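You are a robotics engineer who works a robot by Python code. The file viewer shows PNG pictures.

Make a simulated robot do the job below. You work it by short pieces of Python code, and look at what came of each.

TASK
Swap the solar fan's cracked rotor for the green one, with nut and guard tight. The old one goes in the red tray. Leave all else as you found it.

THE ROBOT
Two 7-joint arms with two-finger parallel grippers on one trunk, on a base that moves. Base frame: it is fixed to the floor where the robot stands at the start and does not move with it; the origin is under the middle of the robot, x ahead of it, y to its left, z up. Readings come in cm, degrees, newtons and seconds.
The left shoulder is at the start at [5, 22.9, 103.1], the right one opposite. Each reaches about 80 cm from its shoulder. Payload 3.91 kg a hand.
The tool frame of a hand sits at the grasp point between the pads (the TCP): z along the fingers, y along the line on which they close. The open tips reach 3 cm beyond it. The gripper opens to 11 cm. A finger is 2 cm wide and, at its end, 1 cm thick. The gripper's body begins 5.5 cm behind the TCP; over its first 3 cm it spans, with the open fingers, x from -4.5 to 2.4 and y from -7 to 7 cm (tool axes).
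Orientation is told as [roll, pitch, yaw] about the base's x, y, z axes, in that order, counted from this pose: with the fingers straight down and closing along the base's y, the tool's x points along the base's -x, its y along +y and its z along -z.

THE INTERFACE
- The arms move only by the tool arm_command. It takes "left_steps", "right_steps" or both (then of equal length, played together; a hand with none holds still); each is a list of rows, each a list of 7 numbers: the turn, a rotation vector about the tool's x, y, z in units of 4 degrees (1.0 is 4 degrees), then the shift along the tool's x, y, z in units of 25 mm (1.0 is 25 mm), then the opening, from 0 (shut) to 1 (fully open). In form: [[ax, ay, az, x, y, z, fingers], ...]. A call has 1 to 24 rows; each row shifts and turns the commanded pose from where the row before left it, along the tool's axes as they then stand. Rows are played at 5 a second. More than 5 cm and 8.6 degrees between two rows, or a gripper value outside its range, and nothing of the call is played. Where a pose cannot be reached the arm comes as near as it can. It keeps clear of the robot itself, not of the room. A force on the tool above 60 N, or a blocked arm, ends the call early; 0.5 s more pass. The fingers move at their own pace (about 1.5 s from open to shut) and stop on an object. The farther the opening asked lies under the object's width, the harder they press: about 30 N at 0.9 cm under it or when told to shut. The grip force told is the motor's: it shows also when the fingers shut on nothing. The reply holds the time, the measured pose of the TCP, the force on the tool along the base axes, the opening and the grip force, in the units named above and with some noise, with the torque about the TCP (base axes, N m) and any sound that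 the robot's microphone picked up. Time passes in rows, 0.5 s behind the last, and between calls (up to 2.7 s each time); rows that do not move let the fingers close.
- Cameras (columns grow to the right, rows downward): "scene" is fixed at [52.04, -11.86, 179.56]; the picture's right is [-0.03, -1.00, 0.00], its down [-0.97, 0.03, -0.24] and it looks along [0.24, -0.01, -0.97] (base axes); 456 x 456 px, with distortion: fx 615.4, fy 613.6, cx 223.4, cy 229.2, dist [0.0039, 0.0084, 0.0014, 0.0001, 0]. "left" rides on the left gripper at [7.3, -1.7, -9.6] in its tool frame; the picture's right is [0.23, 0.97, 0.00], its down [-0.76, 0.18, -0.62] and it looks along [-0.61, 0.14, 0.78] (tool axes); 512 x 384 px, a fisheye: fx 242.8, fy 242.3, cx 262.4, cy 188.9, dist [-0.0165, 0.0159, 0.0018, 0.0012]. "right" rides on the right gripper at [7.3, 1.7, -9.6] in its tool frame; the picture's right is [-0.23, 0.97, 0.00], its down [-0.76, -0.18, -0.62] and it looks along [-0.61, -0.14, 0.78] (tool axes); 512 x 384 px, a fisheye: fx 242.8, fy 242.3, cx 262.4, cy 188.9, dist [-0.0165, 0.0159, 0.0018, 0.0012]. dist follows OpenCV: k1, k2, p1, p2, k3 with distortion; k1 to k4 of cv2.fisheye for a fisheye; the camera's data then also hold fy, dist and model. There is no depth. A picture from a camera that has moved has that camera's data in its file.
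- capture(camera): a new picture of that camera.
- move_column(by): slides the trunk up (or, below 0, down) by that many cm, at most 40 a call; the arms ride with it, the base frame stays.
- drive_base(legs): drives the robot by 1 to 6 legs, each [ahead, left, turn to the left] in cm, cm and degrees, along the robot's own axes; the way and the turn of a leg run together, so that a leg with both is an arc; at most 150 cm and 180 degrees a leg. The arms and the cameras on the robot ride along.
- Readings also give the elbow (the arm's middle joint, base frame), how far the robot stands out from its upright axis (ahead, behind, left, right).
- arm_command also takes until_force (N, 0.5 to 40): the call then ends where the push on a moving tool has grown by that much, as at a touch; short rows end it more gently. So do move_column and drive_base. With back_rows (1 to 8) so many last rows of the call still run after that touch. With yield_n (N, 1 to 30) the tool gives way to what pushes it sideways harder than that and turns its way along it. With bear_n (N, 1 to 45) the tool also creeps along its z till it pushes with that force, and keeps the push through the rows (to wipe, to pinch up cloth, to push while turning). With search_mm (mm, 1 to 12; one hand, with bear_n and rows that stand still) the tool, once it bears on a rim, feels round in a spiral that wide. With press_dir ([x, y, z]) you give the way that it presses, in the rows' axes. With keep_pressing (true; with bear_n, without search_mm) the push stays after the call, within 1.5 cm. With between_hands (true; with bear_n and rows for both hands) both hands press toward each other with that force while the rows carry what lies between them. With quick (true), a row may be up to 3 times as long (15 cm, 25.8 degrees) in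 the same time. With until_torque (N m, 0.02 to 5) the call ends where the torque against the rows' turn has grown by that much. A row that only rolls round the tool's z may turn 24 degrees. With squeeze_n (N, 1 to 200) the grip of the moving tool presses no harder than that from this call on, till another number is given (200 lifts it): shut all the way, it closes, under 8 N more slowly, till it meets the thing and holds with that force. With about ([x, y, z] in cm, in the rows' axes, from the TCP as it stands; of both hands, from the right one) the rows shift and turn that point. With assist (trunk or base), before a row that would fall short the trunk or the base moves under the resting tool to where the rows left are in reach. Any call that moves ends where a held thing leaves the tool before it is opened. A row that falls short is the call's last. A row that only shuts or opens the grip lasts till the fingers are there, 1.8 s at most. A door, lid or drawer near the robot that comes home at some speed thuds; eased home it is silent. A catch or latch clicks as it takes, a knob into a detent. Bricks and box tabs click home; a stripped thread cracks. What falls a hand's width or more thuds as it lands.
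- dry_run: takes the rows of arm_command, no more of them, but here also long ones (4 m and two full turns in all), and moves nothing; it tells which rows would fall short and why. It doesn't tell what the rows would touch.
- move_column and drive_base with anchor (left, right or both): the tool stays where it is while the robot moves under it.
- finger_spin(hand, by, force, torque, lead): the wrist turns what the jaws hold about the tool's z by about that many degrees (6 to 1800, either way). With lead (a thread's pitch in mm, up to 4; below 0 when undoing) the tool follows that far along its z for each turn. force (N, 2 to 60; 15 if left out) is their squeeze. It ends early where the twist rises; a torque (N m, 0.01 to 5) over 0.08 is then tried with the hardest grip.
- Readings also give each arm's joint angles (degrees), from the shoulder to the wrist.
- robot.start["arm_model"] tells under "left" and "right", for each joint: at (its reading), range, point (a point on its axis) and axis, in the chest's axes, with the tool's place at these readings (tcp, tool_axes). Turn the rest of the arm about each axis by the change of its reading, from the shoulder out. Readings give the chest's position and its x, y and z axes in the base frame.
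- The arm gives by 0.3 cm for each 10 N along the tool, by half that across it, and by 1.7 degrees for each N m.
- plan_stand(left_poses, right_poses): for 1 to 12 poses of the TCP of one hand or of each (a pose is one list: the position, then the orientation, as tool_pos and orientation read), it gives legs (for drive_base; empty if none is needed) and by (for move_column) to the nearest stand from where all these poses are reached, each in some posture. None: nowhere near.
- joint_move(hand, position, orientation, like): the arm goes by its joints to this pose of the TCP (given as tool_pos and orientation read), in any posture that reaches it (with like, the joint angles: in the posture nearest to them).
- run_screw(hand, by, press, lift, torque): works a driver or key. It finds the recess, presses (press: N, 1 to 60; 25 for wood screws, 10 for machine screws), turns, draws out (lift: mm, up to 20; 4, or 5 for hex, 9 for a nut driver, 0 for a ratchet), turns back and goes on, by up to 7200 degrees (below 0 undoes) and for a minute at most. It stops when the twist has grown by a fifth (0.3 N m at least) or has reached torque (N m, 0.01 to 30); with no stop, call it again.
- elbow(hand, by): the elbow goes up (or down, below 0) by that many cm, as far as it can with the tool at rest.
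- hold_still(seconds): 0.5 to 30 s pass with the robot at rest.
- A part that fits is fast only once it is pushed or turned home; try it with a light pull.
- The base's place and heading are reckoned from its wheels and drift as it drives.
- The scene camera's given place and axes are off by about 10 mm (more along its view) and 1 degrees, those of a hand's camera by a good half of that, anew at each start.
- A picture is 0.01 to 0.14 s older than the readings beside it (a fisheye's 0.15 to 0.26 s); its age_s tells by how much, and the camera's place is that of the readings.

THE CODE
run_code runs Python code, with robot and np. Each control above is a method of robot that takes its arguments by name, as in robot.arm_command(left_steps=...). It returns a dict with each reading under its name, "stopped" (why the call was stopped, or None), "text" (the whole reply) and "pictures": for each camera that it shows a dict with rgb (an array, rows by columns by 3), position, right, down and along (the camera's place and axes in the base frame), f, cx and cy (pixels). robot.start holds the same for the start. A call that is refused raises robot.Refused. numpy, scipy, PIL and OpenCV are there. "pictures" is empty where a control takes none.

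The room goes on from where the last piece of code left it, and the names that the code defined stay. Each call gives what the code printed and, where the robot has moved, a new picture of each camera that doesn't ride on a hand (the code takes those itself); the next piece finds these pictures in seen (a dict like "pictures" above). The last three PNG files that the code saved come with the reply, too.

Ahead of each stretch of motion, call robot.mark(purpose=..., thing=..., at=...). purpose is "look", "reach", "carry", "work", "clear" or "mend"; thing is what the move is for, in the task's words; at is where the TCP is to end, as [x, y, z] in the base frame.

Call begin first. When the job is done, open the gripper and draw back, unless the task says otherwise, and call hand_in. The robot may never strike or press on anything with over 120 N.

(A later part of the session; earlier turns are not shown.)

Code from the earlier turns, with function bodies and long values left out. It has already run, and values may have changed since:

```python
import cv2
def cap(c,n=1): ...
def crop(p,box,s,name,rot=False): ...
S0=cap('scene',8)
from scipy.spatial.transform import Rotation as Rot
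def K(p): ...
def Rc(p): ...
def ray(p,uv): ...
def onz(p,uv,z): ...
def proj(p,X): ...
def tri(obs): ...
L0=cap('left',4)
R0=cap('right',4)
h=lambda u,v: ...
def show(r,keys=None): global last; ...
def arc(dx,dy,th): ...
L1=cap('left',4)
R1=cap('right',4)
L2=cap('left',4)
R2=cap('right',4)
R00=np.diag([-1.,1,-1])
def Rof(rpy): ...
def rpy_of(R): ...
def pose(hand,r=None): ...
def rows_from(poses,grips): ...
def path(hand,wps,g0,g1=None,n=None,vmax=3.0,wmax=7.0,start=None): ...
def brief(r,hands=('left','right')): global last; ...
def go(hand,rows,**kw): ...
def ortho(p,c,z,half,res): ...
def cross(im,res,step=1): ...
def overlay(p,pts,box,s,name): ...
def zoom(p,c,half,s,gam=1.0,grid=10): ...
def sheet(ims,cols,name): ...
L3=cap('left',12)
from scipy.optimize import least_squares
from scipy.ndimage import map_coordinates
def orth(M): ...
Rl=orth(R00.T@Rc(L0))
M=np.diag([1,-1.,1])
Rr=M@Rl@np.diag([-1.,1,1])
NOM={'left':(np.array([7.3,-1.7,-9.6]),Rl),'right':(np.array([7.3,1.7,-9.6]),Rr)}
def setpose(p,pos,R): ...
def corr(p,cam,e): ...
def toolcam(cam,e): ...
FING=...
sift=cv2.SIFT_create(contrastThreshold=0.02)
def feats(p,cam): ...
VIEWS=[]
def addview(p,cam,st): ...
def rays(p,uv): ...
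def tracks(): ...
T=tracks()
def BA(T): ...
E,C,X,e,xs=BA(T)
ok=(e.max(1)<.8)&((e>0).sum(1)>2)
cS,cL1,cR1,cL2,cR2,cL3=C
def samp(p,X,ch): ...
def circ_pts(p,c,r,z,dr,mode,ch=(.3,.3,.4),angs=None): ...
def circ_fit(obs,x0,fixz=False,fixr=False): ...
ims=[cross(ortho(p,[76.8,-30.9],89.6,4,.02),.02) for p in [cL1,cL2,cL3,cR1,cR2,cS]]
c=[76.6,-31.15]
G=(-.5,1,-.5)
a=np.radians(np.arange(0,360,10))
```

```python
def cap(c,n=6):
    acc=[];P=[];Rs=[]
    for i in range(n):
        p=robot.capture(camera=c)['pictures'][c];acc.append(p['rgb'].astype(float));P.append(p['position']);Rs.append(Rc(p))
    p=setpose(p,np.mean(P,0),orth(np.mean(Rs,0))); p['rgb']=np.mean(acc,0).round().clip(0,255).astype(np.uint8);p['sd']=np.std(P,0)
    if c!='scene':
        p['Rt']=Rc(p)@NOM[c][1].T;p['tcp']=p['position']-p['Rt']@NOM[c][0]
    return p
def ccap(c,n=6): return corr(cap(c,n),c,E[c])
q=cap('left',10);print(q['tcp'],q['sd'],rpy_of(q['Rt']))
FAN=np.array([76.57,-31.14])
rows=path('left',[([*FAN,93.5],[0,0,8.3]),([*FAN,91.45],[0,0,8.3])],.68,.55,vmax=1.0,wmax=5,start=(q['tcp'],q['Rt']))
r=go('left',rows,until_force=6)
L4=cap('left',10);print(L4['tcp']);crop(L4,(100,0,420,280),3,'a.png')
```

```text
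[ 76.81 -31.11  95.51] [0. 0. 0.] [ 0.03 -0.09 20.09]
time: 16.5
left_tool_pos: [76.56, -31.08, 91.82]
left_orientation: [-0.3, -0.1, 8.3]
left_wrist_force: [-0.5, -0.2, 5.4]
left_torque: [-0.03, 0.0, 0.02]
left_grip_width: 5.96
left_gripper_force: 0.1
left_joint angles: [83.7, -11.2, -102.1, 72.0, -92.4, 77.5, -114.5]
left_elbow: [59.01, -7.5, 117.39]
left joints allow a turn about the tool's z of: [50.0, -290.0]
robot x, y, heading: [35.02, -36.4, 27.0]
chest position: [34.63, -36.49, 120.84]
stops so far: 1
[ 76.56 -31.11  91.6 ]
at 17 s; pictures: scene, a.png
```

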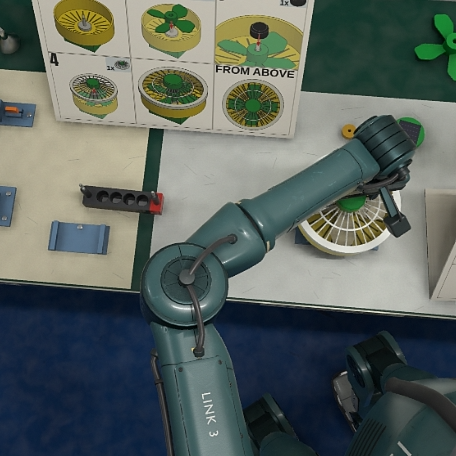

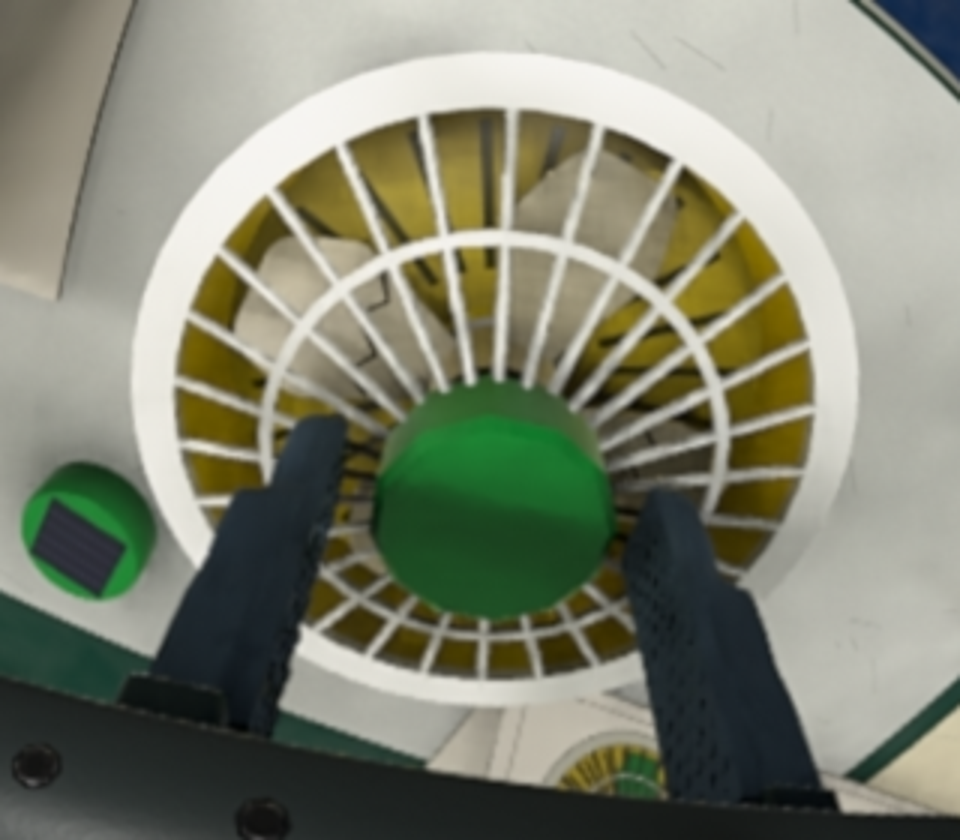

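```python
cL4=corr(L4,'left',E['left'])
print('ring',circ_fit([(cL4,circ_pts(cL4,c,4.85,87.56,.4,'ridge'))],[*c,87.56,4.85],fixr=True))
print('inner',circ_fit([(cL4,circ_pts(cL4,c,7.18,86.93,.4,'up'))],[*c,86.93,7.18],fixr=True))
print('ring L3',circ_fit([(cL3,circ_pts(cL3,c,4.85,87.56,.4,'ridge'))],[*c,87.56,4.85],fixr=True))
p,R=L4['tcp'],L4['Rt'];w=last['left_grip_width']/2
pts=[p+R@np.array([x,y,z]) for x in(-.94,.94) for y in(-w,w) for z in (3,2,1,0)]
overlay(cL4,pts+[[c[0]+2.25*np.cos(t),c[1]+2.25*np.sin(t),z] for t in a for z in(89.6,88.1)],(180,100,360,230),6,'a.png')
```

```text
ring (array([ 76.52, -31.15,  87.69,   4.85]), np.float64(0.21432898138430878))
inner (array([ 76.48, -31.18,  87.03,   7.18]), np.float64(0.20230872808799083))
ring L3 (array([ 76.55, -31.12,  87.61,   4.85]), np.float64(0.08755244455403667))
at 17 s; pictures: a.png
```

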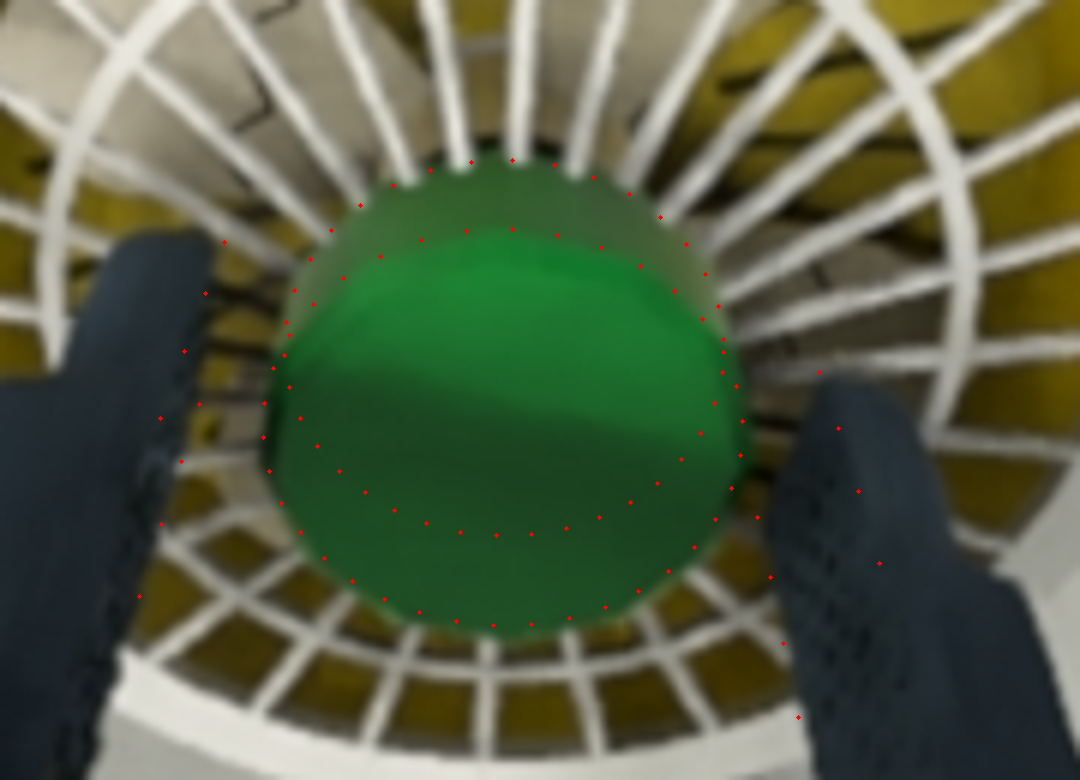

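```python
robot.mark(purpose='work',thing="guard",at=[76.55,-31.14,91.9])
r=go('left',[[0,0,0,0,0,-.36/2.5,.55],[0,0,0,0,0,0,0]])
r=go('left',[[0,0,-.75,0,0,0,0]]*8,until_torque=1.2)
L5=ccap('left');S5=ccap('scene');R5=ccap('right')
sheet([cross(ortho(p,c,87,11,.04),.04) for p in [cL4,L5,cS,S5]],2,'a.png')
```

```text
time: 17.8
left_tool_pos: [76.65, -31.04, 92.06]
left_orientation: [-0.1, 0.1, 8.3]
left_wrist_force: [0.4, -2.6, 2.4]
left_torque: [0.0, -0.01, 0.02]
left_grip_width: 4.34
left_gripper_force: 30.0
left_joint angles: [84.0, -11.4, -101.9, 72.0, -92.2, 77.9, -114.5]
left_elbow: [58.86, -7.42, 117.08]
left joints allow a turn about the tool's z of: [50.0, -290.0]
robot x, y, heading: [35.02, -36.4, 27.0]
chest position: [34.65, -36.51, 120.83]
stops so far: 1
time: 20.3
left_tool_pos: [76.39, -31.03, 92.05]
left_orientation: [-0.1, 0.1, 31.7]
left_wrist_force: [0.3, 0.6, 3.4]
left_torque: [-0.03, 0.0, -0.19]
left_grip_width: 4.34
left_gripper_force: 30.3
left_joint angles: [83.9, -11.2, -101.7, 72.1, -92.5, 78.1, -91.1]
left_elbow: [59.22, -7.55, 117.33]
left joints allow a turn about the tool's z of: [80.0, -260.0]
robot x, y, heading: [35.02, -36.4, 27.0]
chest position: [34.64, -36.48, 120.83]
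stops so far: 1
at 20 s; pictures: scene, a.png
```

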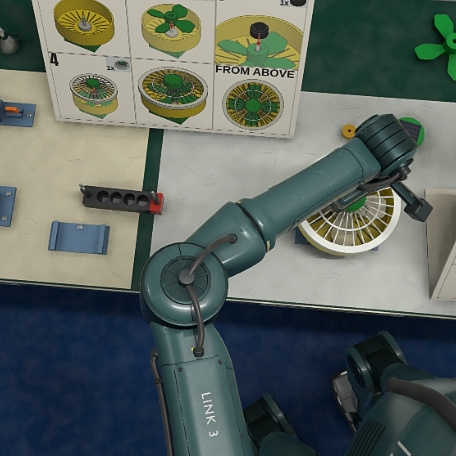

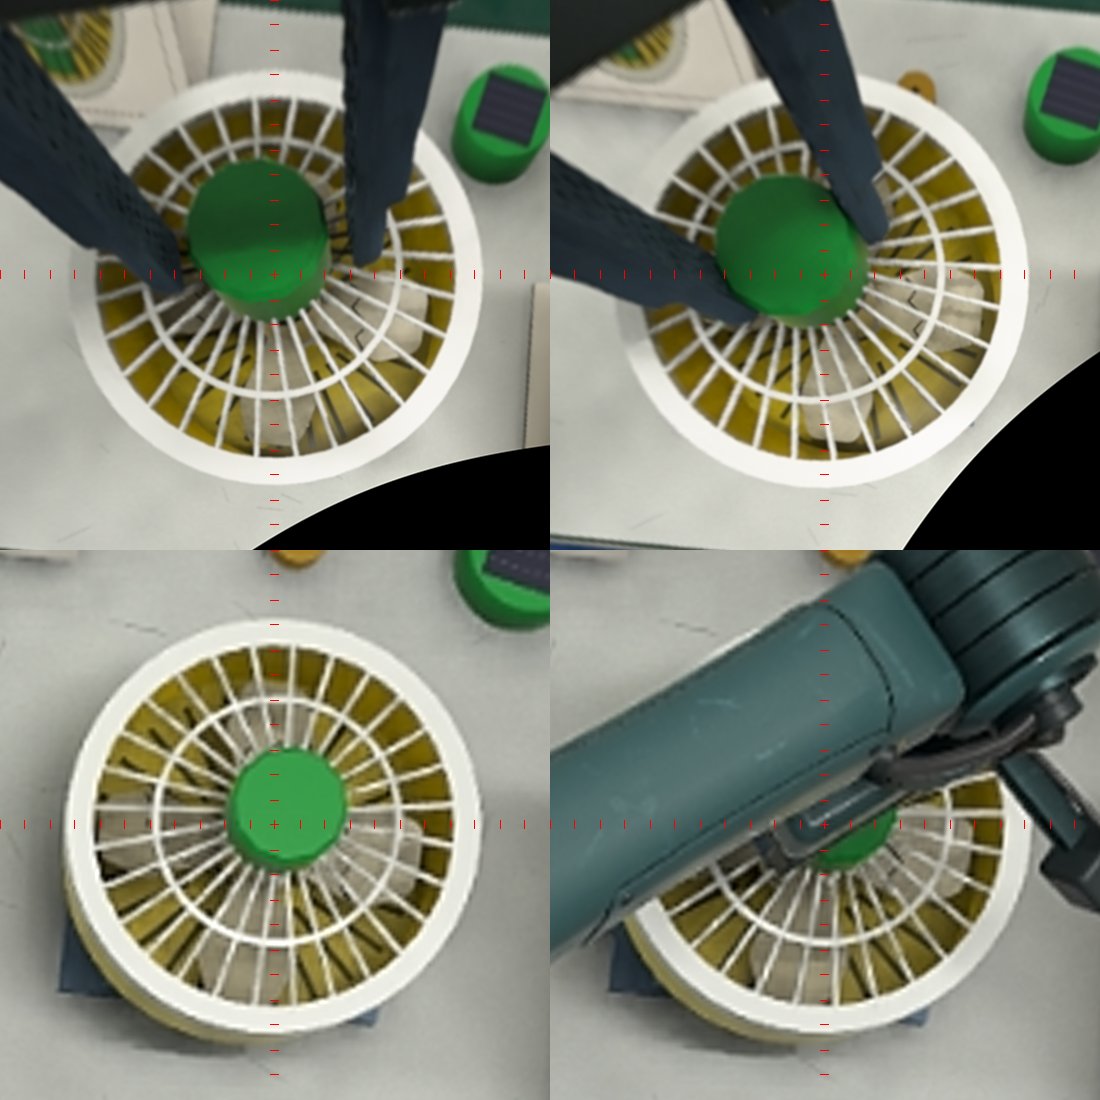

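```python
def one(r,hand):
    global last
    last=r
    extra=[l for l in r['text'].split('\n') if not l.startswith(('left_','right_','time','chest','stands','trunk','robot x','stops so','left joints','right joints'))]
    print(r['time'],r[hand+'_tool_pos'],r[hand+'_orientation'],'F',r[hand+'_wrist_force'],'T',r[hand+'_torque'],'w',r[hand+'_grip_width'],'j7',r[hand+'_joint angles'][6],'el',r[hand+'_elbow'],'cz',r['chest position'][2],extra)
def g1(hand,rows,**kw):
    r=robot.arm_command(**{hand+'_steps':rows},**kw); one(r,hand); return r
r=g1('left',[[0,0,-2,0,0,-.015/2.5,0]]*8,until_torque=.5)
L6=cap('left');S6=ccap('scene');R6=ccap('right');addview(L6,'left',2)
sheet([cross(ortho(p,c,87,11,.04),.04) for p in [corr(L6,'left',E['left']),S6,R5,R6]],2,'a.png')
```

```text
22.4 [76.49, -30.84, 92.16] [0.4, 0.0, 96.0] F [-5.0, 3.5, 5.1] T [-0.01, 0.2, -0.1] w 4.34 j7 -27.0 el [59.09, -7.17, 116.85] cz 120.84 []
at 22 s; pictures: scene, a.png
```

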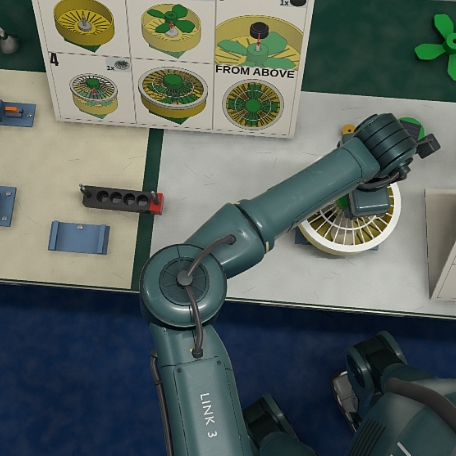

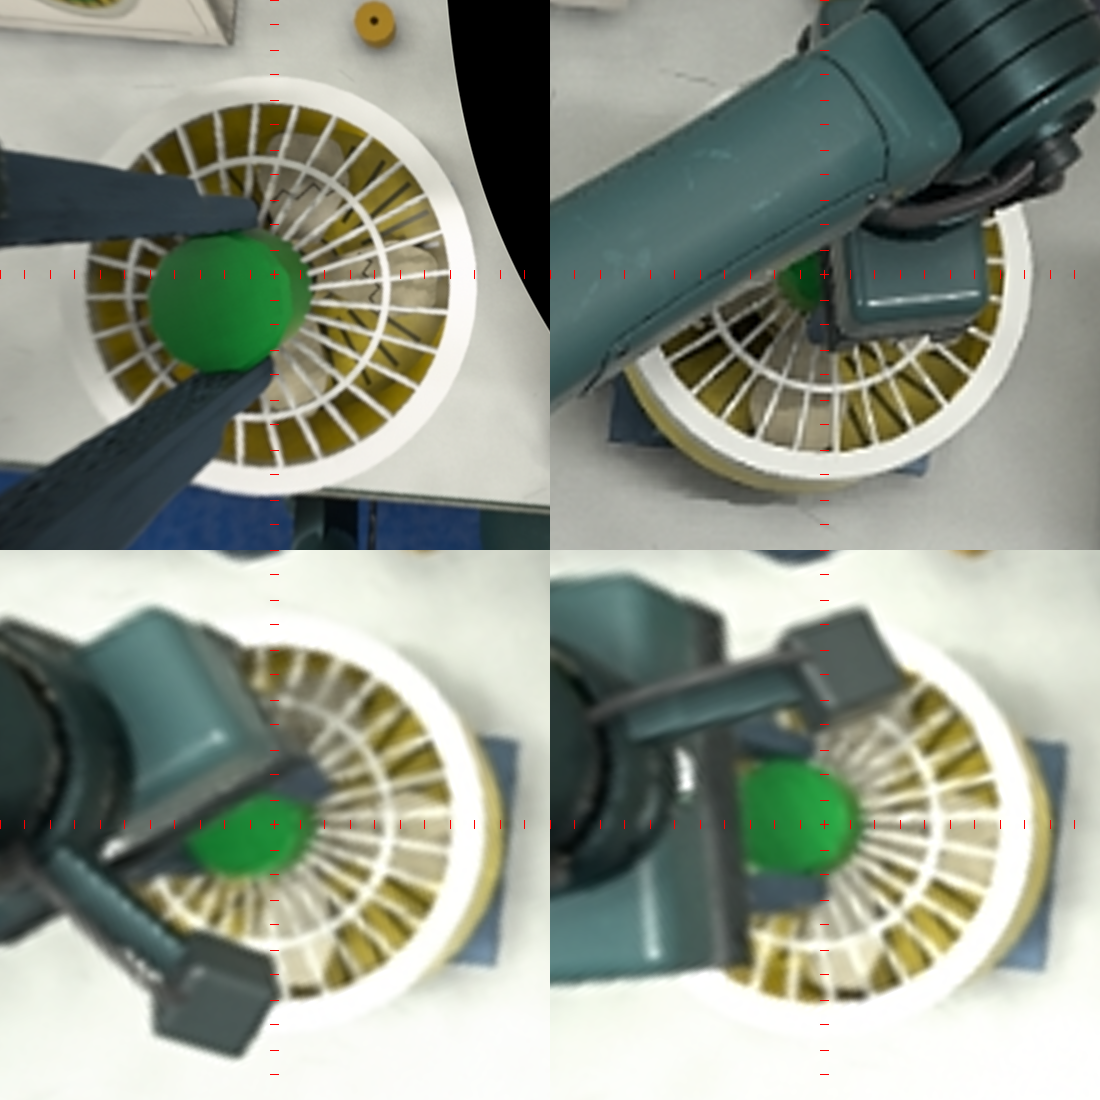

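```python
addview(L4,'left',2)
T=tracks();print(len(T),[sum(any(i==k for i,_ in t) for t in T) for k in range(len(VIEWS))])
Eold=E
E,C,X,e,xs=BA(T)
def intool(p,cam):
    q=toolcam(cam,E[cam]);q=setpose(q,R00@q['position'],R00@Rc(q));q['rgb']=p['rgb'];return q   # frame: TCP origin, x ahead at yaw 0, z up
for p in [L4,L5,L6]:
    q=intool(p,'left')
    print(circ_fit([(q,circ_pts(q,[0,0],4.85,-4.2,.5,'ridge'))],[0,0,-4.2,4.85],fixr=True),circ_fit([(q,circ_pts(q,[0,0],7.18,-4.8,.5,'up'))],[0,0,-4.8,7.18],fixr=True))
sheet([zoom(p,(348,208),62,5,1,0) for p in [S0,S5,S6]]+[zoom(p,(360,78),62,5,1.5,0) for p in [R2,R5,R6]],3,'a.png')
```

```text
526 [84, 209, 179, 233, 174, 153, 59, 113]
[[ 0.25 -0.19  0.38  0.41  0.37 -0.63]
 [ 0.07  0.91 -0.58  0.63  0.17  0.18]
 [-1.13  0.56 -0.04  0.11  0.89  0.1 ]
 [ 0.02 -0.06 -0.01  0.95  3.13  0.06]]
[[0.06 0.03 0.22 0.09 0.11 0.1 ]
 [0.06 0.04 0.23 0.1  0.12 0.1 ]
 [0.32 0.29 0.34 0.17 0.19 0.14]
 [0.08 0.09 0.06 0.01 0.23 0.03]]
median px 0.4102791895875262 fingers [np.float64(0.7464368205886274), np.float64(0.42346405164448697)]
(array([-0.13, -0.02, -3.9 ,  4.85]), np.float64(0.25336867789757234)) (array([-0.18, -0.02, -4.56,  7.18]), np.float64(0.2089635142577937))
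(array([-0.12,  0.03, -4.14,  4.85]), np.float64(0.1918112443810289)) (array([-0.17,  0.02, -4.8 ,  7.18]), np.float64(0.15730856430317947))
(array([-0.13,  0.03, -4.14,  4.85]), np.float64(0.2433132072289062)) (array([-0.18,  0.02, -4.8 ,  7.18]), np.float64(0.1603030153553796))
at 22 s; pictures: a.png
```

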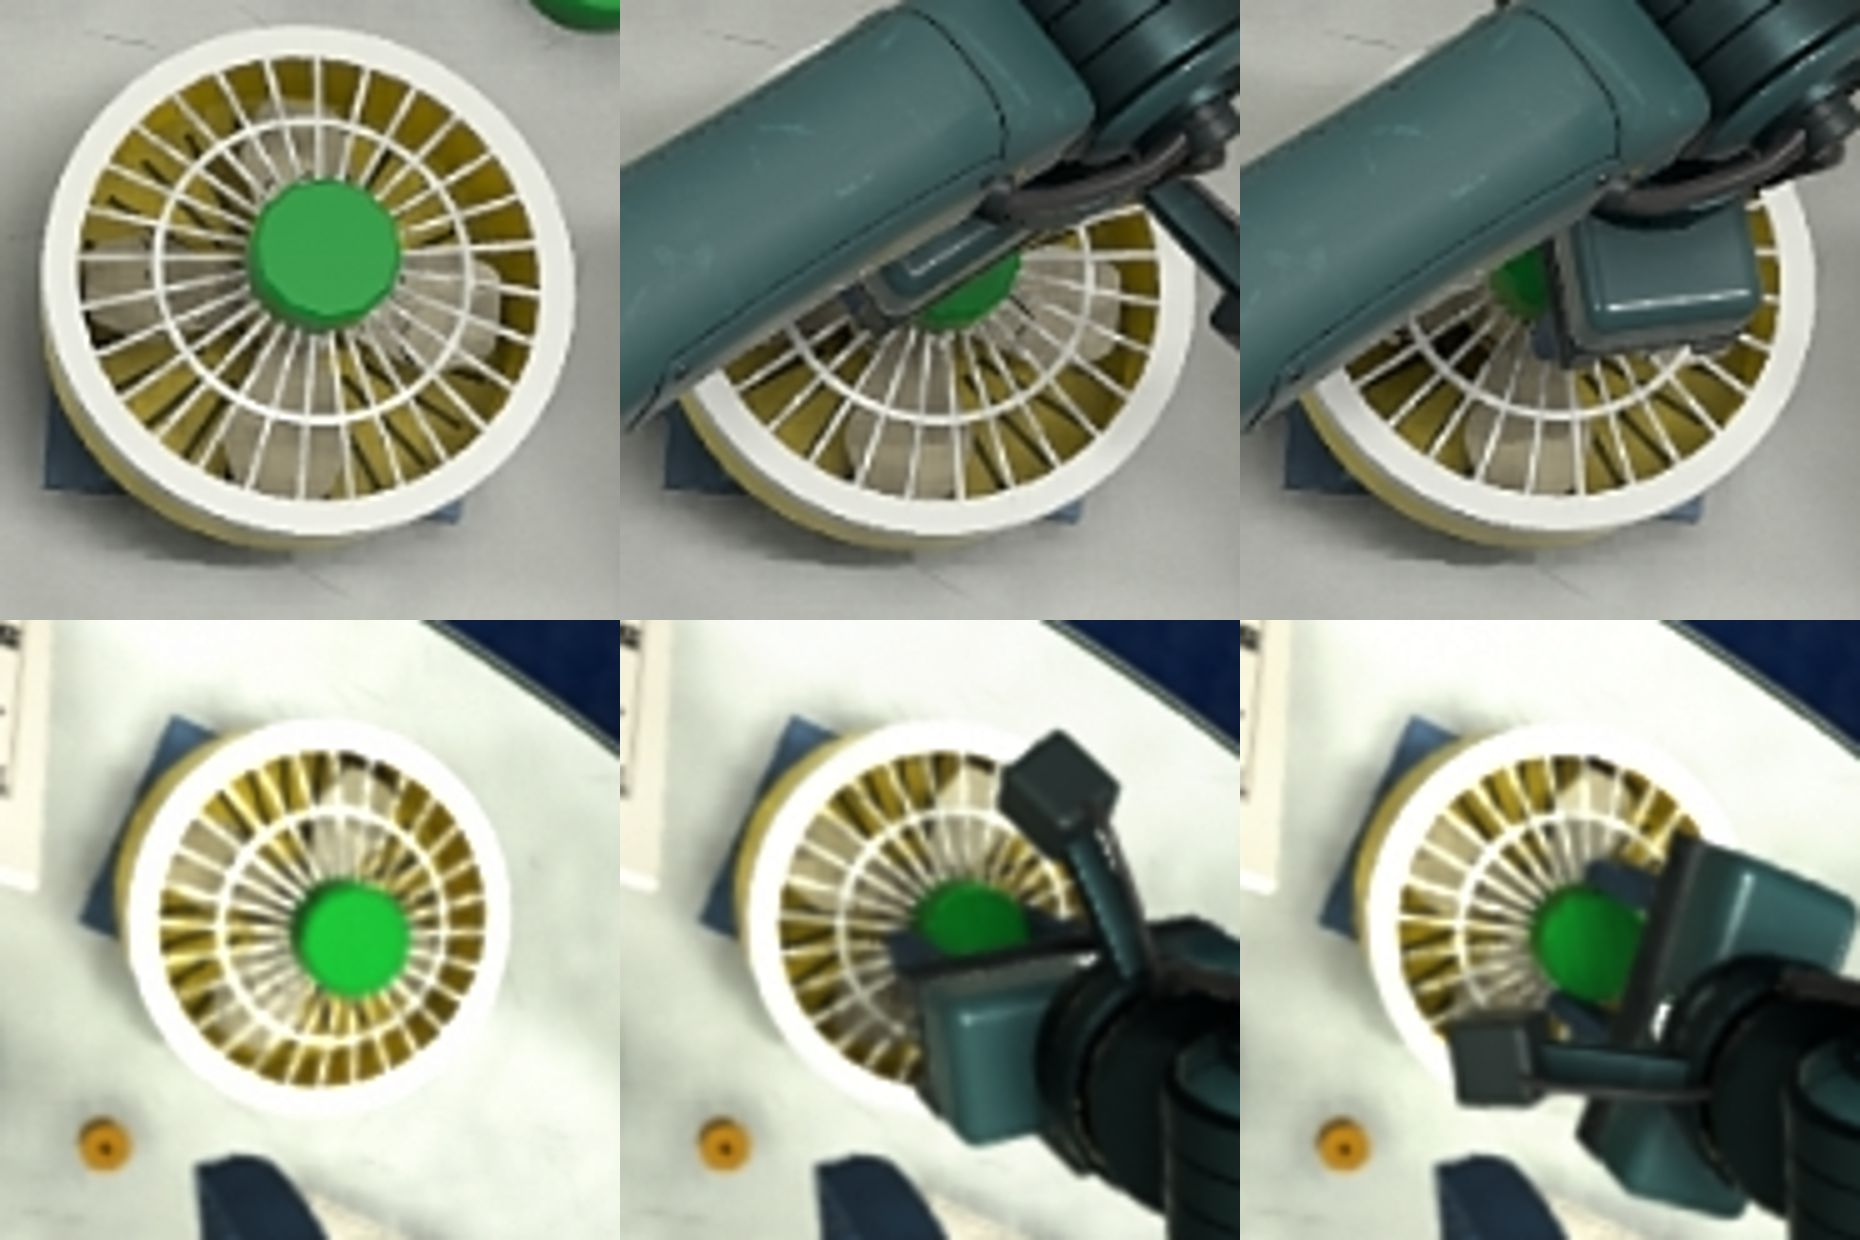

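```python
def spin_rows(hand,deg,dw,n,g=0,R=None):
    """turn about the vertical by deg (anticlockwise from above), shifting by dw (base axes), eased"""
    R=pose(hand)[1] if R is None else R
    w=np.minimum(1,np.minimum(np.arange(1,n+1),np.arange(n,0,-1))/2.);u=np.r_[0,np.cumsum(w)]/w.sum()
    return rows_from([(np.array(dw)*t,Rot.from_euler('z',deg*t,degrees=True).as_matrix()@R) for t in u],[g]*n)
def upright(hand): return Rof([0,0,last[hand+'_orientation'][2]])
r=g1('left',spin_rows('left',70,[-.14,.12,.28],10,R=upright('left')),until_torque=.5,about=[.15,0,0])
```

```text
24.7 [76.18, -31.15, 92.27] [0.0, -0.5, 166.0] F [-2.3, -1.5, 0.5] T [0.03, -0.09, -0.04] w 4.34 j7 43.6 el [58.58, -7.39, 117.01] cz 120.84 []
at 25 s; pictures: scene
```

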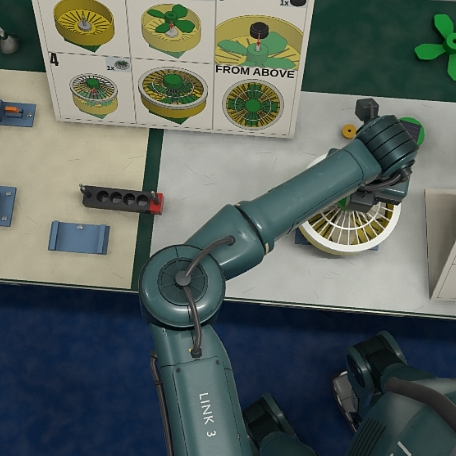

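```python
L7=cap('left');addview(L7,'left',2)
Z=lambda g,n=3:[[0,0,0,0,0,0,g]]*n
r=g1('left',spin_rows('left',56,[-.03,-.02,.2],8,R=upright('left')),until_torque=.5,about=[.15,0,0])
r=g1('left',spin_rows('left',56,[0,0,.12],8,R=upright('left'))+Z(0),until_torque=.5,about=[.15,0,0])
L8=cap('left');S8=ccap('scene');R8=ccap('right')
sheet([zoom(p,(348,208),62,5,1,0) for p in [S0,S6,S8]]+[zoom(p,(360,78),62,5,1.5,0) for p in [R2,R6,R8]],3,'a.png');crop(L8,(0,0,512,384),2,'b.png')
```

```text
26.6 [76.3, -31.04, 92.4] [0.2, -0.7, -137.8] F [-1.5, -1.4, -4.9] T [-0.12, 0.02, -0.06] w 4.34 j7 99.5 el [58.9, -6.94, 116.5] cz 120.91 []
28.8 [76.36, -31.16, 92.28] [-0.2, -0.7, -81.6] F [-0.1, -3.4, -5.0] T [-0.29, 0.09, -0.08] w 4.34 j7 155.7 el [58.9, -7.07, 116.13] cz 120.91 []
at 29 s; pictures: scene, a.png, b.png
```

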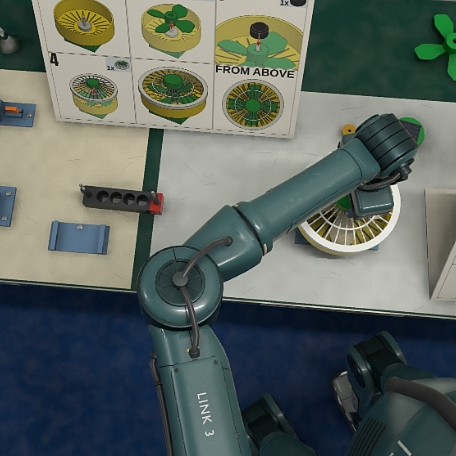

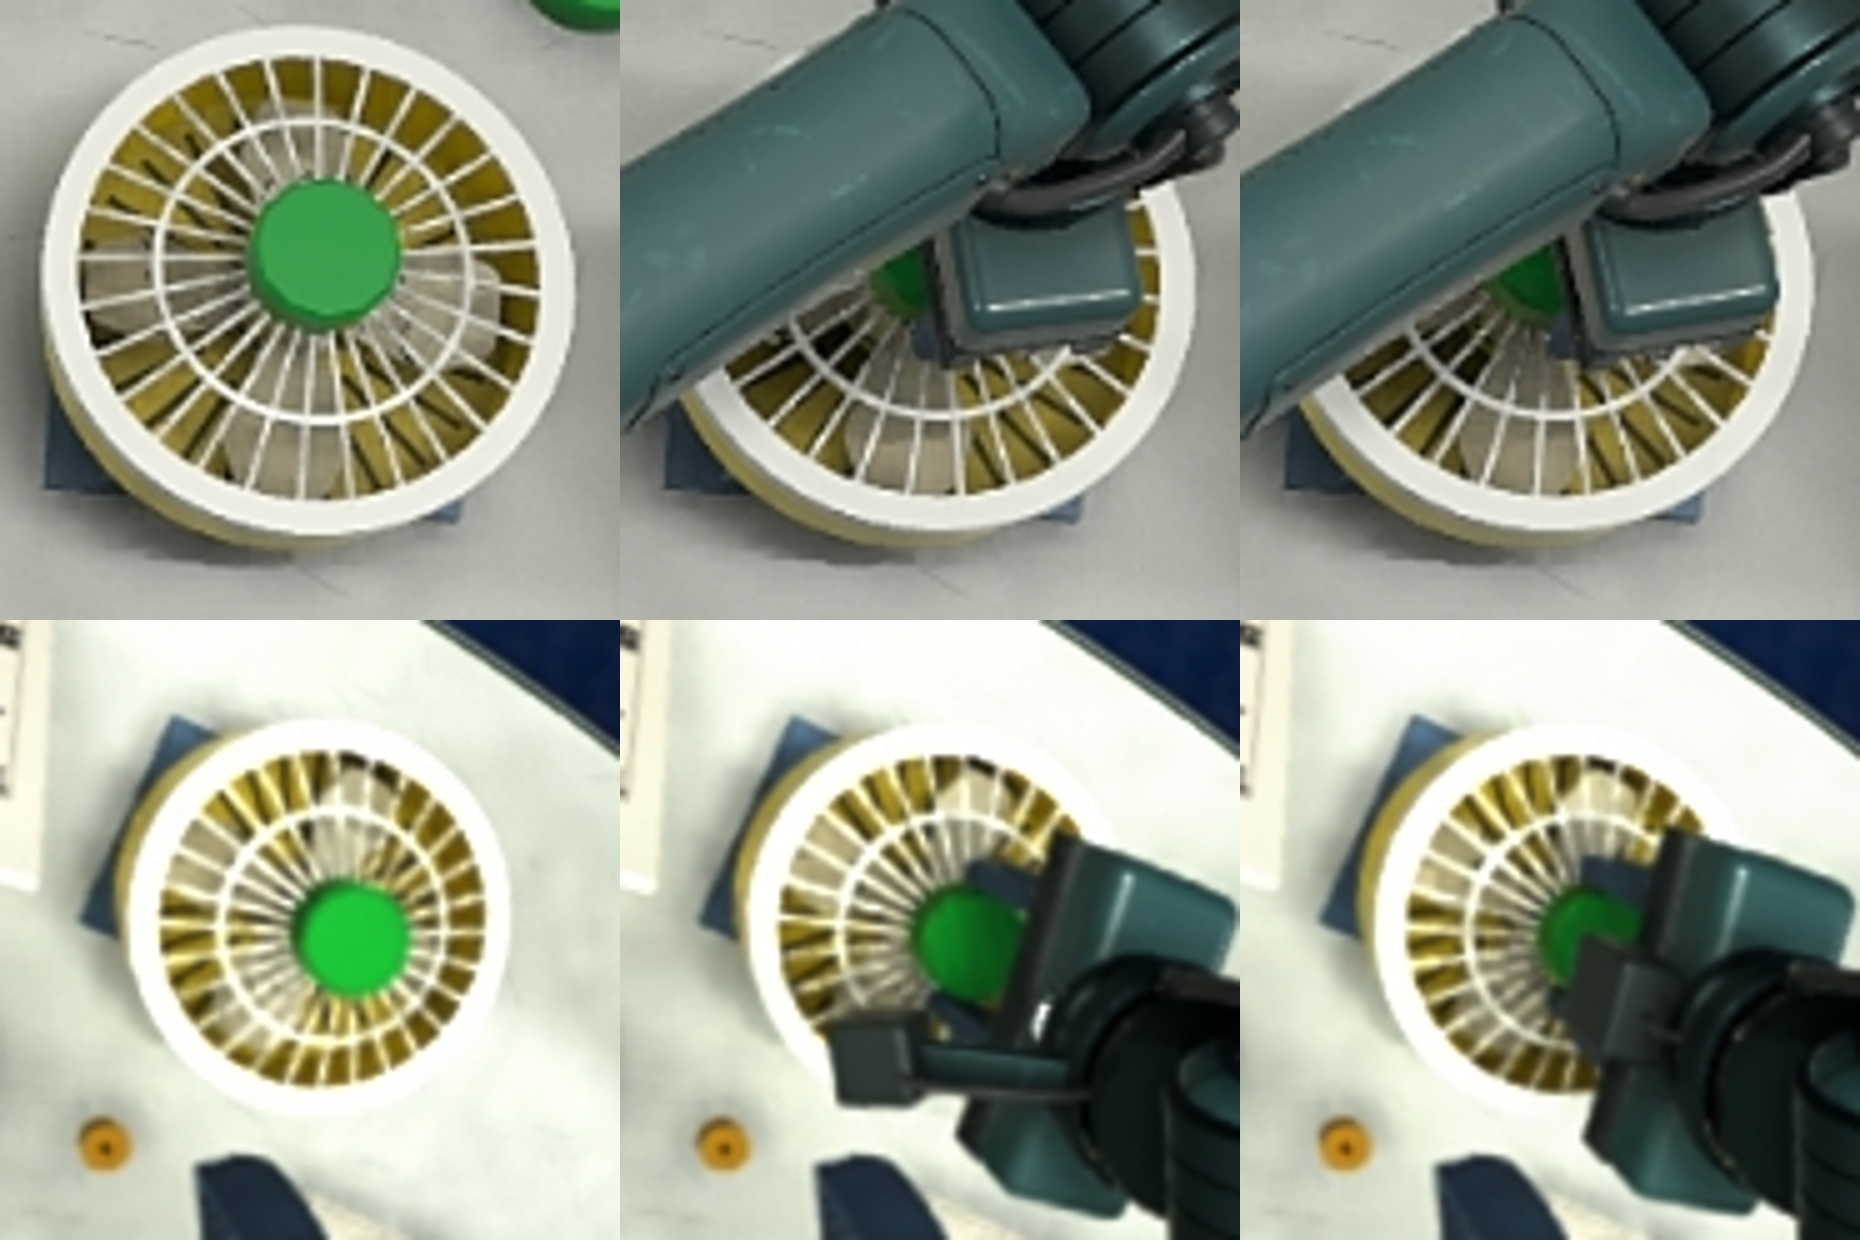

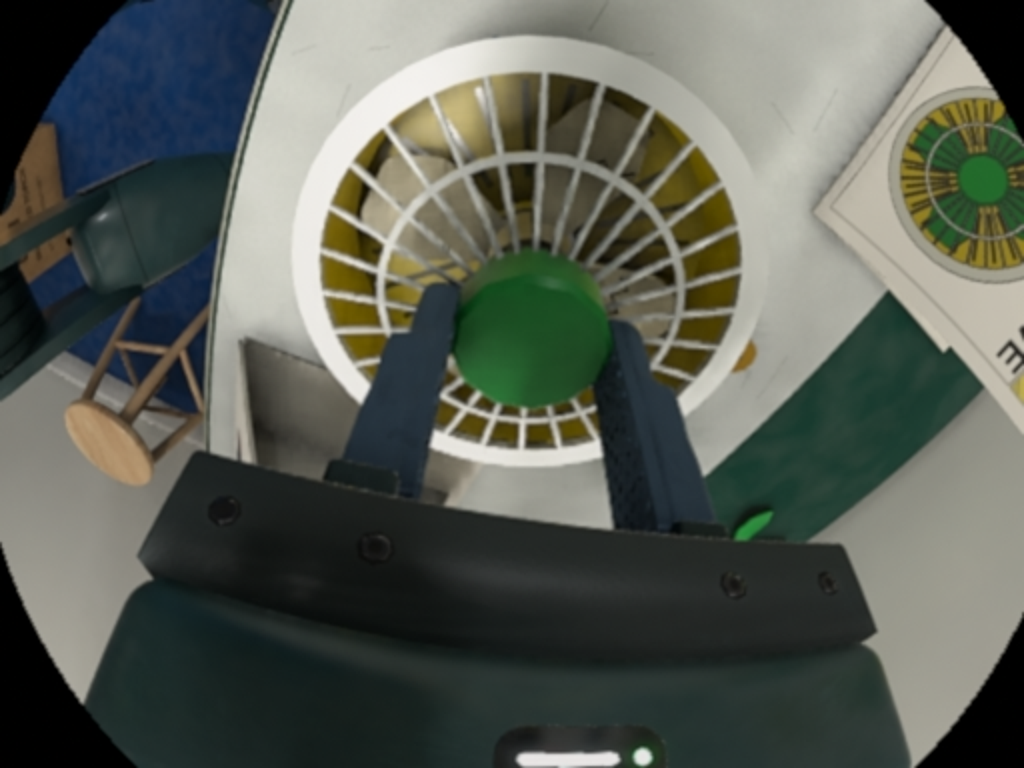

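```python
addview(L8,'left',2)
def roll(deg,g,n=None):
    n=n or int(np.ceil(abs(deg)/22))+2
    w=np.minimum(1,np.minimum(np.arange(1,n+1),np.arange(n,0,-1))/3.);w=w/w.sum()
    return [[0,0,float(-deg*t/4),0,0,0,g] for t in w]
r=g1('left',[[0,0,0,0,0,.1/2.5,0],[0,0,0,0,0,0,.5]]+roll(-270,.5))
L9=cap('left');addview(L9,'left',2)
T=tracks();print(len(T),[sum(any(i==k for i,_ in t) for t in T) for k in range(len(VIEWS))])
E,C,X,e,xs=BA(T)
for p in [L5,L7,L8,L9]:
    q=intool(p,'left')
    print(circ_fit([(q,circ_pts(q,[0,0],4.85,-4.2,.5,'ridge'))],[0,0,-4.2,4.85],fixr=True),circ_fit([(q,circ_pts(q,[0,0],7.18,-4.8,.5,'up'))],[0,0,-4.8,7.18],fixr=True),p['tcp'],rpy_of(p['Rt']))
print('ring',circ_fit([(p,circ_pts(p,c,4.85,87.5,.5,'ridge')) for p in C[:6]+[C[7]]],[*c,87,4.85]))
print('inner',circ_fit([(p,circ_pts(p,c,7.15,86.9,.5,'up')) for p in C[:6]+[C[7]]],[*c,87,7.15]))
```

```text
32.8 [76.42, -31.31, 92.59] [-0.3, 0.1, 8.2] F [-0.3, 0.3, -0.2] T [-0.01, 0.0, 0.03] w 5.54 j7 -114.3 el [58.99, -7.47, 118.15] cz 120.92 []
737 [110, 211, 178, 233, 172, 185, 83, 228, 68, 66, 230]
[[ 0.47 -0.23  0.28  0.47  0.34 -0.65]
 [ 0.23  1.01 -0.63  0.76  0.17  0.26]
 [-2.4   0.26 -0.56  0.04  0.16  0.31]
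 [ 0.08 -0.05 -0.08  0.97  3.37  0.18]]
[[0.05 0.03 0.22 0.06 0.09 0.1 ]
 [0.05 0.04 0.22 0.08 0.11 0.1 ]
 [0.34 0.33 0.34 0.18 0.2  0.14]
 [0.08 0.09 0.06 0.01 0.23 0.02]]
median px 1.4332071826624455 fingers [np.float64(0.6974408745542178), np.float64(0.3688768029188054)]
(array([-0.35, -0.03, -4.04,  4.85]), np.float64(0.2348484251373526)) (array([-0.39, -0.04, -4.71,  7.18]), np.float64(0.18989315430835332)) [ 76.47 -31.01  91.89] [-0.01  0.12 31.6 ]
(array([-0.34, -0.02, -4.06,  4.85]), np.float64(0.1852242225435215)) (array([-0.4 , -0.04, -4.71,  7.18]), np.float64(0.14739303638939633)) [ 76.13 -31.12  92.15] [  0.05  -0.35 165.97]
(array([-0.35, -0.03, -4.04,  4.85]), np.float64(0.21437455804785185)) (array([-0.39, -0.04, -4.7 ,  7.18]), np.float64(0.1688614689357298)) [ 76.31 -31.21  92.39] [ -0.12  -0.62 -81.69]
(array([-0.15,  0.06, -4.29,  4.85]), np.float64(0.212610592071969)) (array([-0.2 ,  0.07, -4.95,  7.18]), np.float64(0.14463351800237842)) [ 76.43 -31.11  92.4 ] [-0.23  0.16  8.18]
ring (array([ 76.21, -31.36,  87.89,   4.81]), np.float64(0.30812413979347214))
inner (array([ 76.19, -31.37,  87.24,   7.12]), np.float64(0.3093020916821781))
at 33 s; pictures: scene
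```

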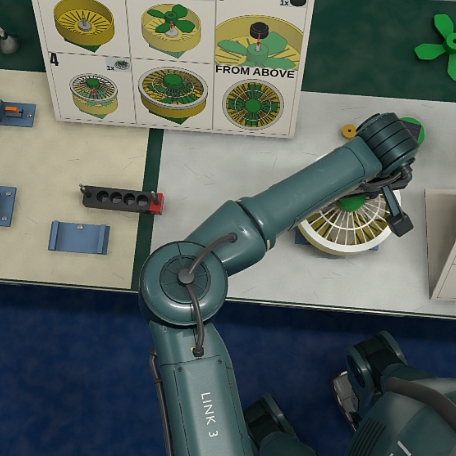

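```python
def clean(v):
    X,uv,de=v['f'];p=v['p'];D=rays(p,uv)@Rc(p).T;O=p['position'];ok=np.ones(len(uv),bool)
    for z in (80,84,87.5):
        P=O+D*((z-O[2])/D[:,2])[:,None];ok&=np.hypot(P[:,0]-76.6,P[:,1]+31.1)>(12 if v['cam']=='scene' else 9.5)
    if v['cam']!='scene':
        rgb=cv2.GaussianBlur(p['rgb'],(0,0),1).astype(int)
        m=((rgb.sum(2)<230)&(rgb[...,2]>=rgb[...,1]-3)).astype(np.uint8);m=cv2.morphologyEx(m,cv2.MORPH_OPEN,np.ones((9,9)));m=cv2.dilate(m,np.ones((13,13)))
        ok&=m[uv[:,1].astype(int),uv[:,0].astype(int)]==0
    ok&=X[:,0]>63
    v['f']=(X[ok],uv[ok],de[ok])
for v in VIEWS: clean(v)
def runBA():
    global E,C,X,e,xs,T
    T=tracks();print(len(T),[sum(any(i==k for i,_ in t) for t in T) for k in range(len(VIEWS))])
    E,C,X,e,xs=BA(T)
    T=[t for t,m,P in zip(T,e.max(1),X) if m<1.5 and 75<P[2]<106];print(len(T),[sum(any(i==k for i,_ in t) for t in T) for k in range(len(VIEWS))])
    E,C,X,e,xs=BA(T)
runBA()
def guard_in_tool(p,z=-4.2):
    q=intool(p,'left')
    a=circ_fit([(q,circ_pts(q,[0,0],4.85,z,.5,'ridge'))],[0,0,z,4.85],fixr=True)[0]
    return a[:3],p['tcp']+p['Rt']@R00@a[:3]
for p in [L4,L5,L6,L7,L8,L9]: print(guard_in_tool(p),rpy_of(p['Rt']))
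print('ring',circ_fit([(p,circ_pts(p,c,4.85,87.5,.5,'ridge')) for p in C[:6]+[C[7]]],[*c,87,4.85]))
print('inner',circ_fit([(p,circ_pts(p,c,7.15,86.9,.5,'up')) for p in C[:6]+[C[7]]],[*c,87,7.15]))
print(np.sort(X[(e>0).sum(1)>3][:,2])[:40])
```

```text
332 [40, 157, 113, 162, 112, 71, 28, 51, 9, 14, 52]
[[ 0.45 -0.19  0.3   0.53  0.31 -0.58]
 [ 0.21  1.03 -0.61  0.8   0.17  0.33]
 [-1.25  0.34 -0.55  0.11  0.72 -0.01]
 [ 0.1  -0.03 -0.05  0.97  3.34  0.16]]
[[0.06 0.03 0.23 0.07 0.1  0.11]
 [0.06 0.04 0.23 0.09 0.11 0.11]
 [0.65 0.61 0.45 0.32 0.38 0.18]
 [0.09 0.09 0.07 0.01 0.23 0.03]]
median px 0.3011899980016223 fingers [np.float64(0.6733441619052769), np.float64(0.2974918513526177)]
244 [22, 136, 78, 133, 82, 36, 16, 18, 1, 6, 14]
[[ 0.33 -0.19  0.37  0.43  0.2  -0.62]
 [ 0.13  0.94 -0.59  0.64  0.07  0.25]
 [-0.9   0.16 -0.21  0.41  0.93 -0.2 ]
 [ 0.06 -0.02 -0.05  0.95  3.17  0.08]]
[[0.06 0.04 0.23 0.1  0.11 0.11]
 [0.06 0.04 0.23 0.11 0.12 0.11]
 [0.71 0.66 0.49 0.34 0.41 0.19]
 [0.09 0.1  0.07 0.01 0.23 0.03]]
median px 0.14198915113133126 fingers [np.float64(0.5890222095020192), np.float64(0.3190291796606175)]
(array([-0.18, -0.03, -3.86]), array([ 76.39, -31.19,  87.74])) [-0.38  0.06  8.31]
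(array([-0.17,  0.02, -4.1 ]), array([ 76.31, -31.09,  87.8 ])) [-0.01  0.12 31.6 ]
(array([-0.17,  0.02, -4.11]), array([ 76.28, -31.04,  87.89])) [ 0.36  0.06 95.86]
(array([-0.17,  0.02, -4.11]), array([ 76.26, -31.19,  88.03])) [  0.05  -0.35 165.97]
(array([-0.16,  0.02, -4.11]), array([ 76.3 , -31.1 ,  88.27])) [ -0.12  -0.62 -81.69]
(array([ 0.02,  0.11, -4.32]), array([ 76.42, -31.02,  88.08])) [-0.23  0.16  8.18]
ring (array([ 76.41, -31.27,  87.77,   4.81]), np.float64(0.3070122524810287))
inner (array([ 76.4 , -31.28,  87.06,   7.12]), np.float64(0.3528207547493123))
[77.4  77.73 77.73 78.25 78.57 78.61 78.64 78.74 78.76 79.91 81.48 82.48
 83.41]
at 33 s; pictures: none, as the robot has not moved
```

```python
def shift(hand,dw,g,R=None):
    R=pose(hand)[1] if R is None else R
    return [[0,0,0,*map(float,R.T@np.array(dw)/2.5),g]]
r=g1('left',shift('left',[-.04,.06,-.15],.5)+Z(0,1))
for k in range(4):
    r=g1('left',spin_rows('left',67.5,[0,0,.075+(.13 if k==0 else 0)],10,R=upright('left')),until_torque=.5)
    if r['stopped'] or r['left_wrist_force'][2]>-1.8: break
L10=cap('left');print(guard_in_tool(L10))
```

```text
34.0 [76.32, -31.1, 92.37] [-0.2, 0.1, 8.2] F [0.0, 0.8, 1.1] T [-0.01, 0.0, 0.01] w 4.33 j7 -114.0 el [58.95, -7.36, 117.45] cz 120.92 []
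36.5 [76.36, -31.21, 92.58] [0.1, 0.3, 76.1] F [0.0, -0.5, 0.1] T [0.0, -0.02, 0.03] w 4.33 j7 -46.3 el [58.99, -7.05, 117.49] cz 120.92 []
(array([ 0.12,  0.01, -4.19]), array([ 76.29, -31.04,  88.3 ]))
at 36 s; pictures: scene
```

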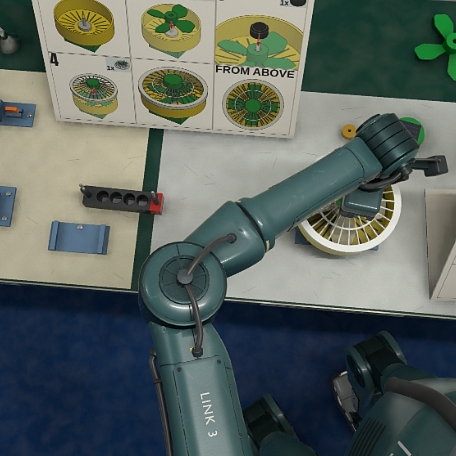

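```python
r=g1('left',spin_rows('left',22,[0,0,.3],5,R=upright('left'))+Z(0,2),until_force=5)
```

```text
38.1 [76.29, -31.12, 92.83] [0.2, 0.4, 97.7] F [-0.4, 0.1, 0.4] T [0.02, -0.02, -0.02] w 4.33 j7 -24.8 el [58.99, -7.05, 117.49] cz 120.92 []
at 38 s; pictures: scene
```

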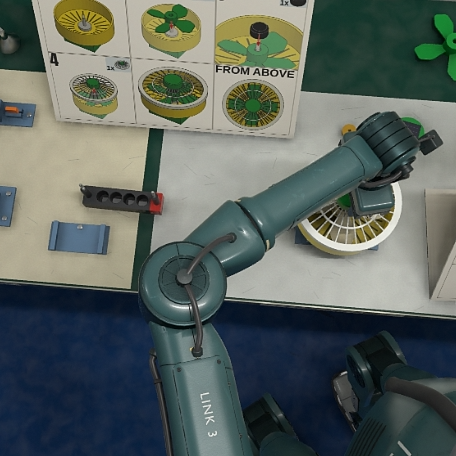

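```python
cS=C[0]
print(onz(cS,h(326,428),78),onz(cS,h(590,487),77.5),onz(cS,h(450,596),77.3),onz(cS,h(450,267),77.3))
robot.mark(purpose='carry',thing="guard",at=[74.5,-12.5,83.4])
p,R=pose('left')
r=g1('left',path('left',[(p+[0,0,4],R)],0,vmax=1.0),until_force=5)
R11=ccap('right');L11=ccap('left')
sheet([zoom(p,(365,78),62,6,1.5,0) for p in [R2,R11]],2,'a.png');crop(L11,(0,0,512,384),2,'b.png')
```

```text
[77.44 -1.53 78.  ] [ 71.68 -23.71  77.5 ] [ 62.86 -11.61  77.3 ] [ 91.97 -12.54  77.3 ]
40.2 [76.42, -31.17, 96.79] [0.2, 0.4, 97.6] F [-0.2, 0.2, -0.3] T [0.01, -0.01, -0.03] w 4.33 j7 -24.3 el [59.18, -6.85, 119.69] cz 120.92 []
at 40 s; pictures: scene, a.png, b.png
```

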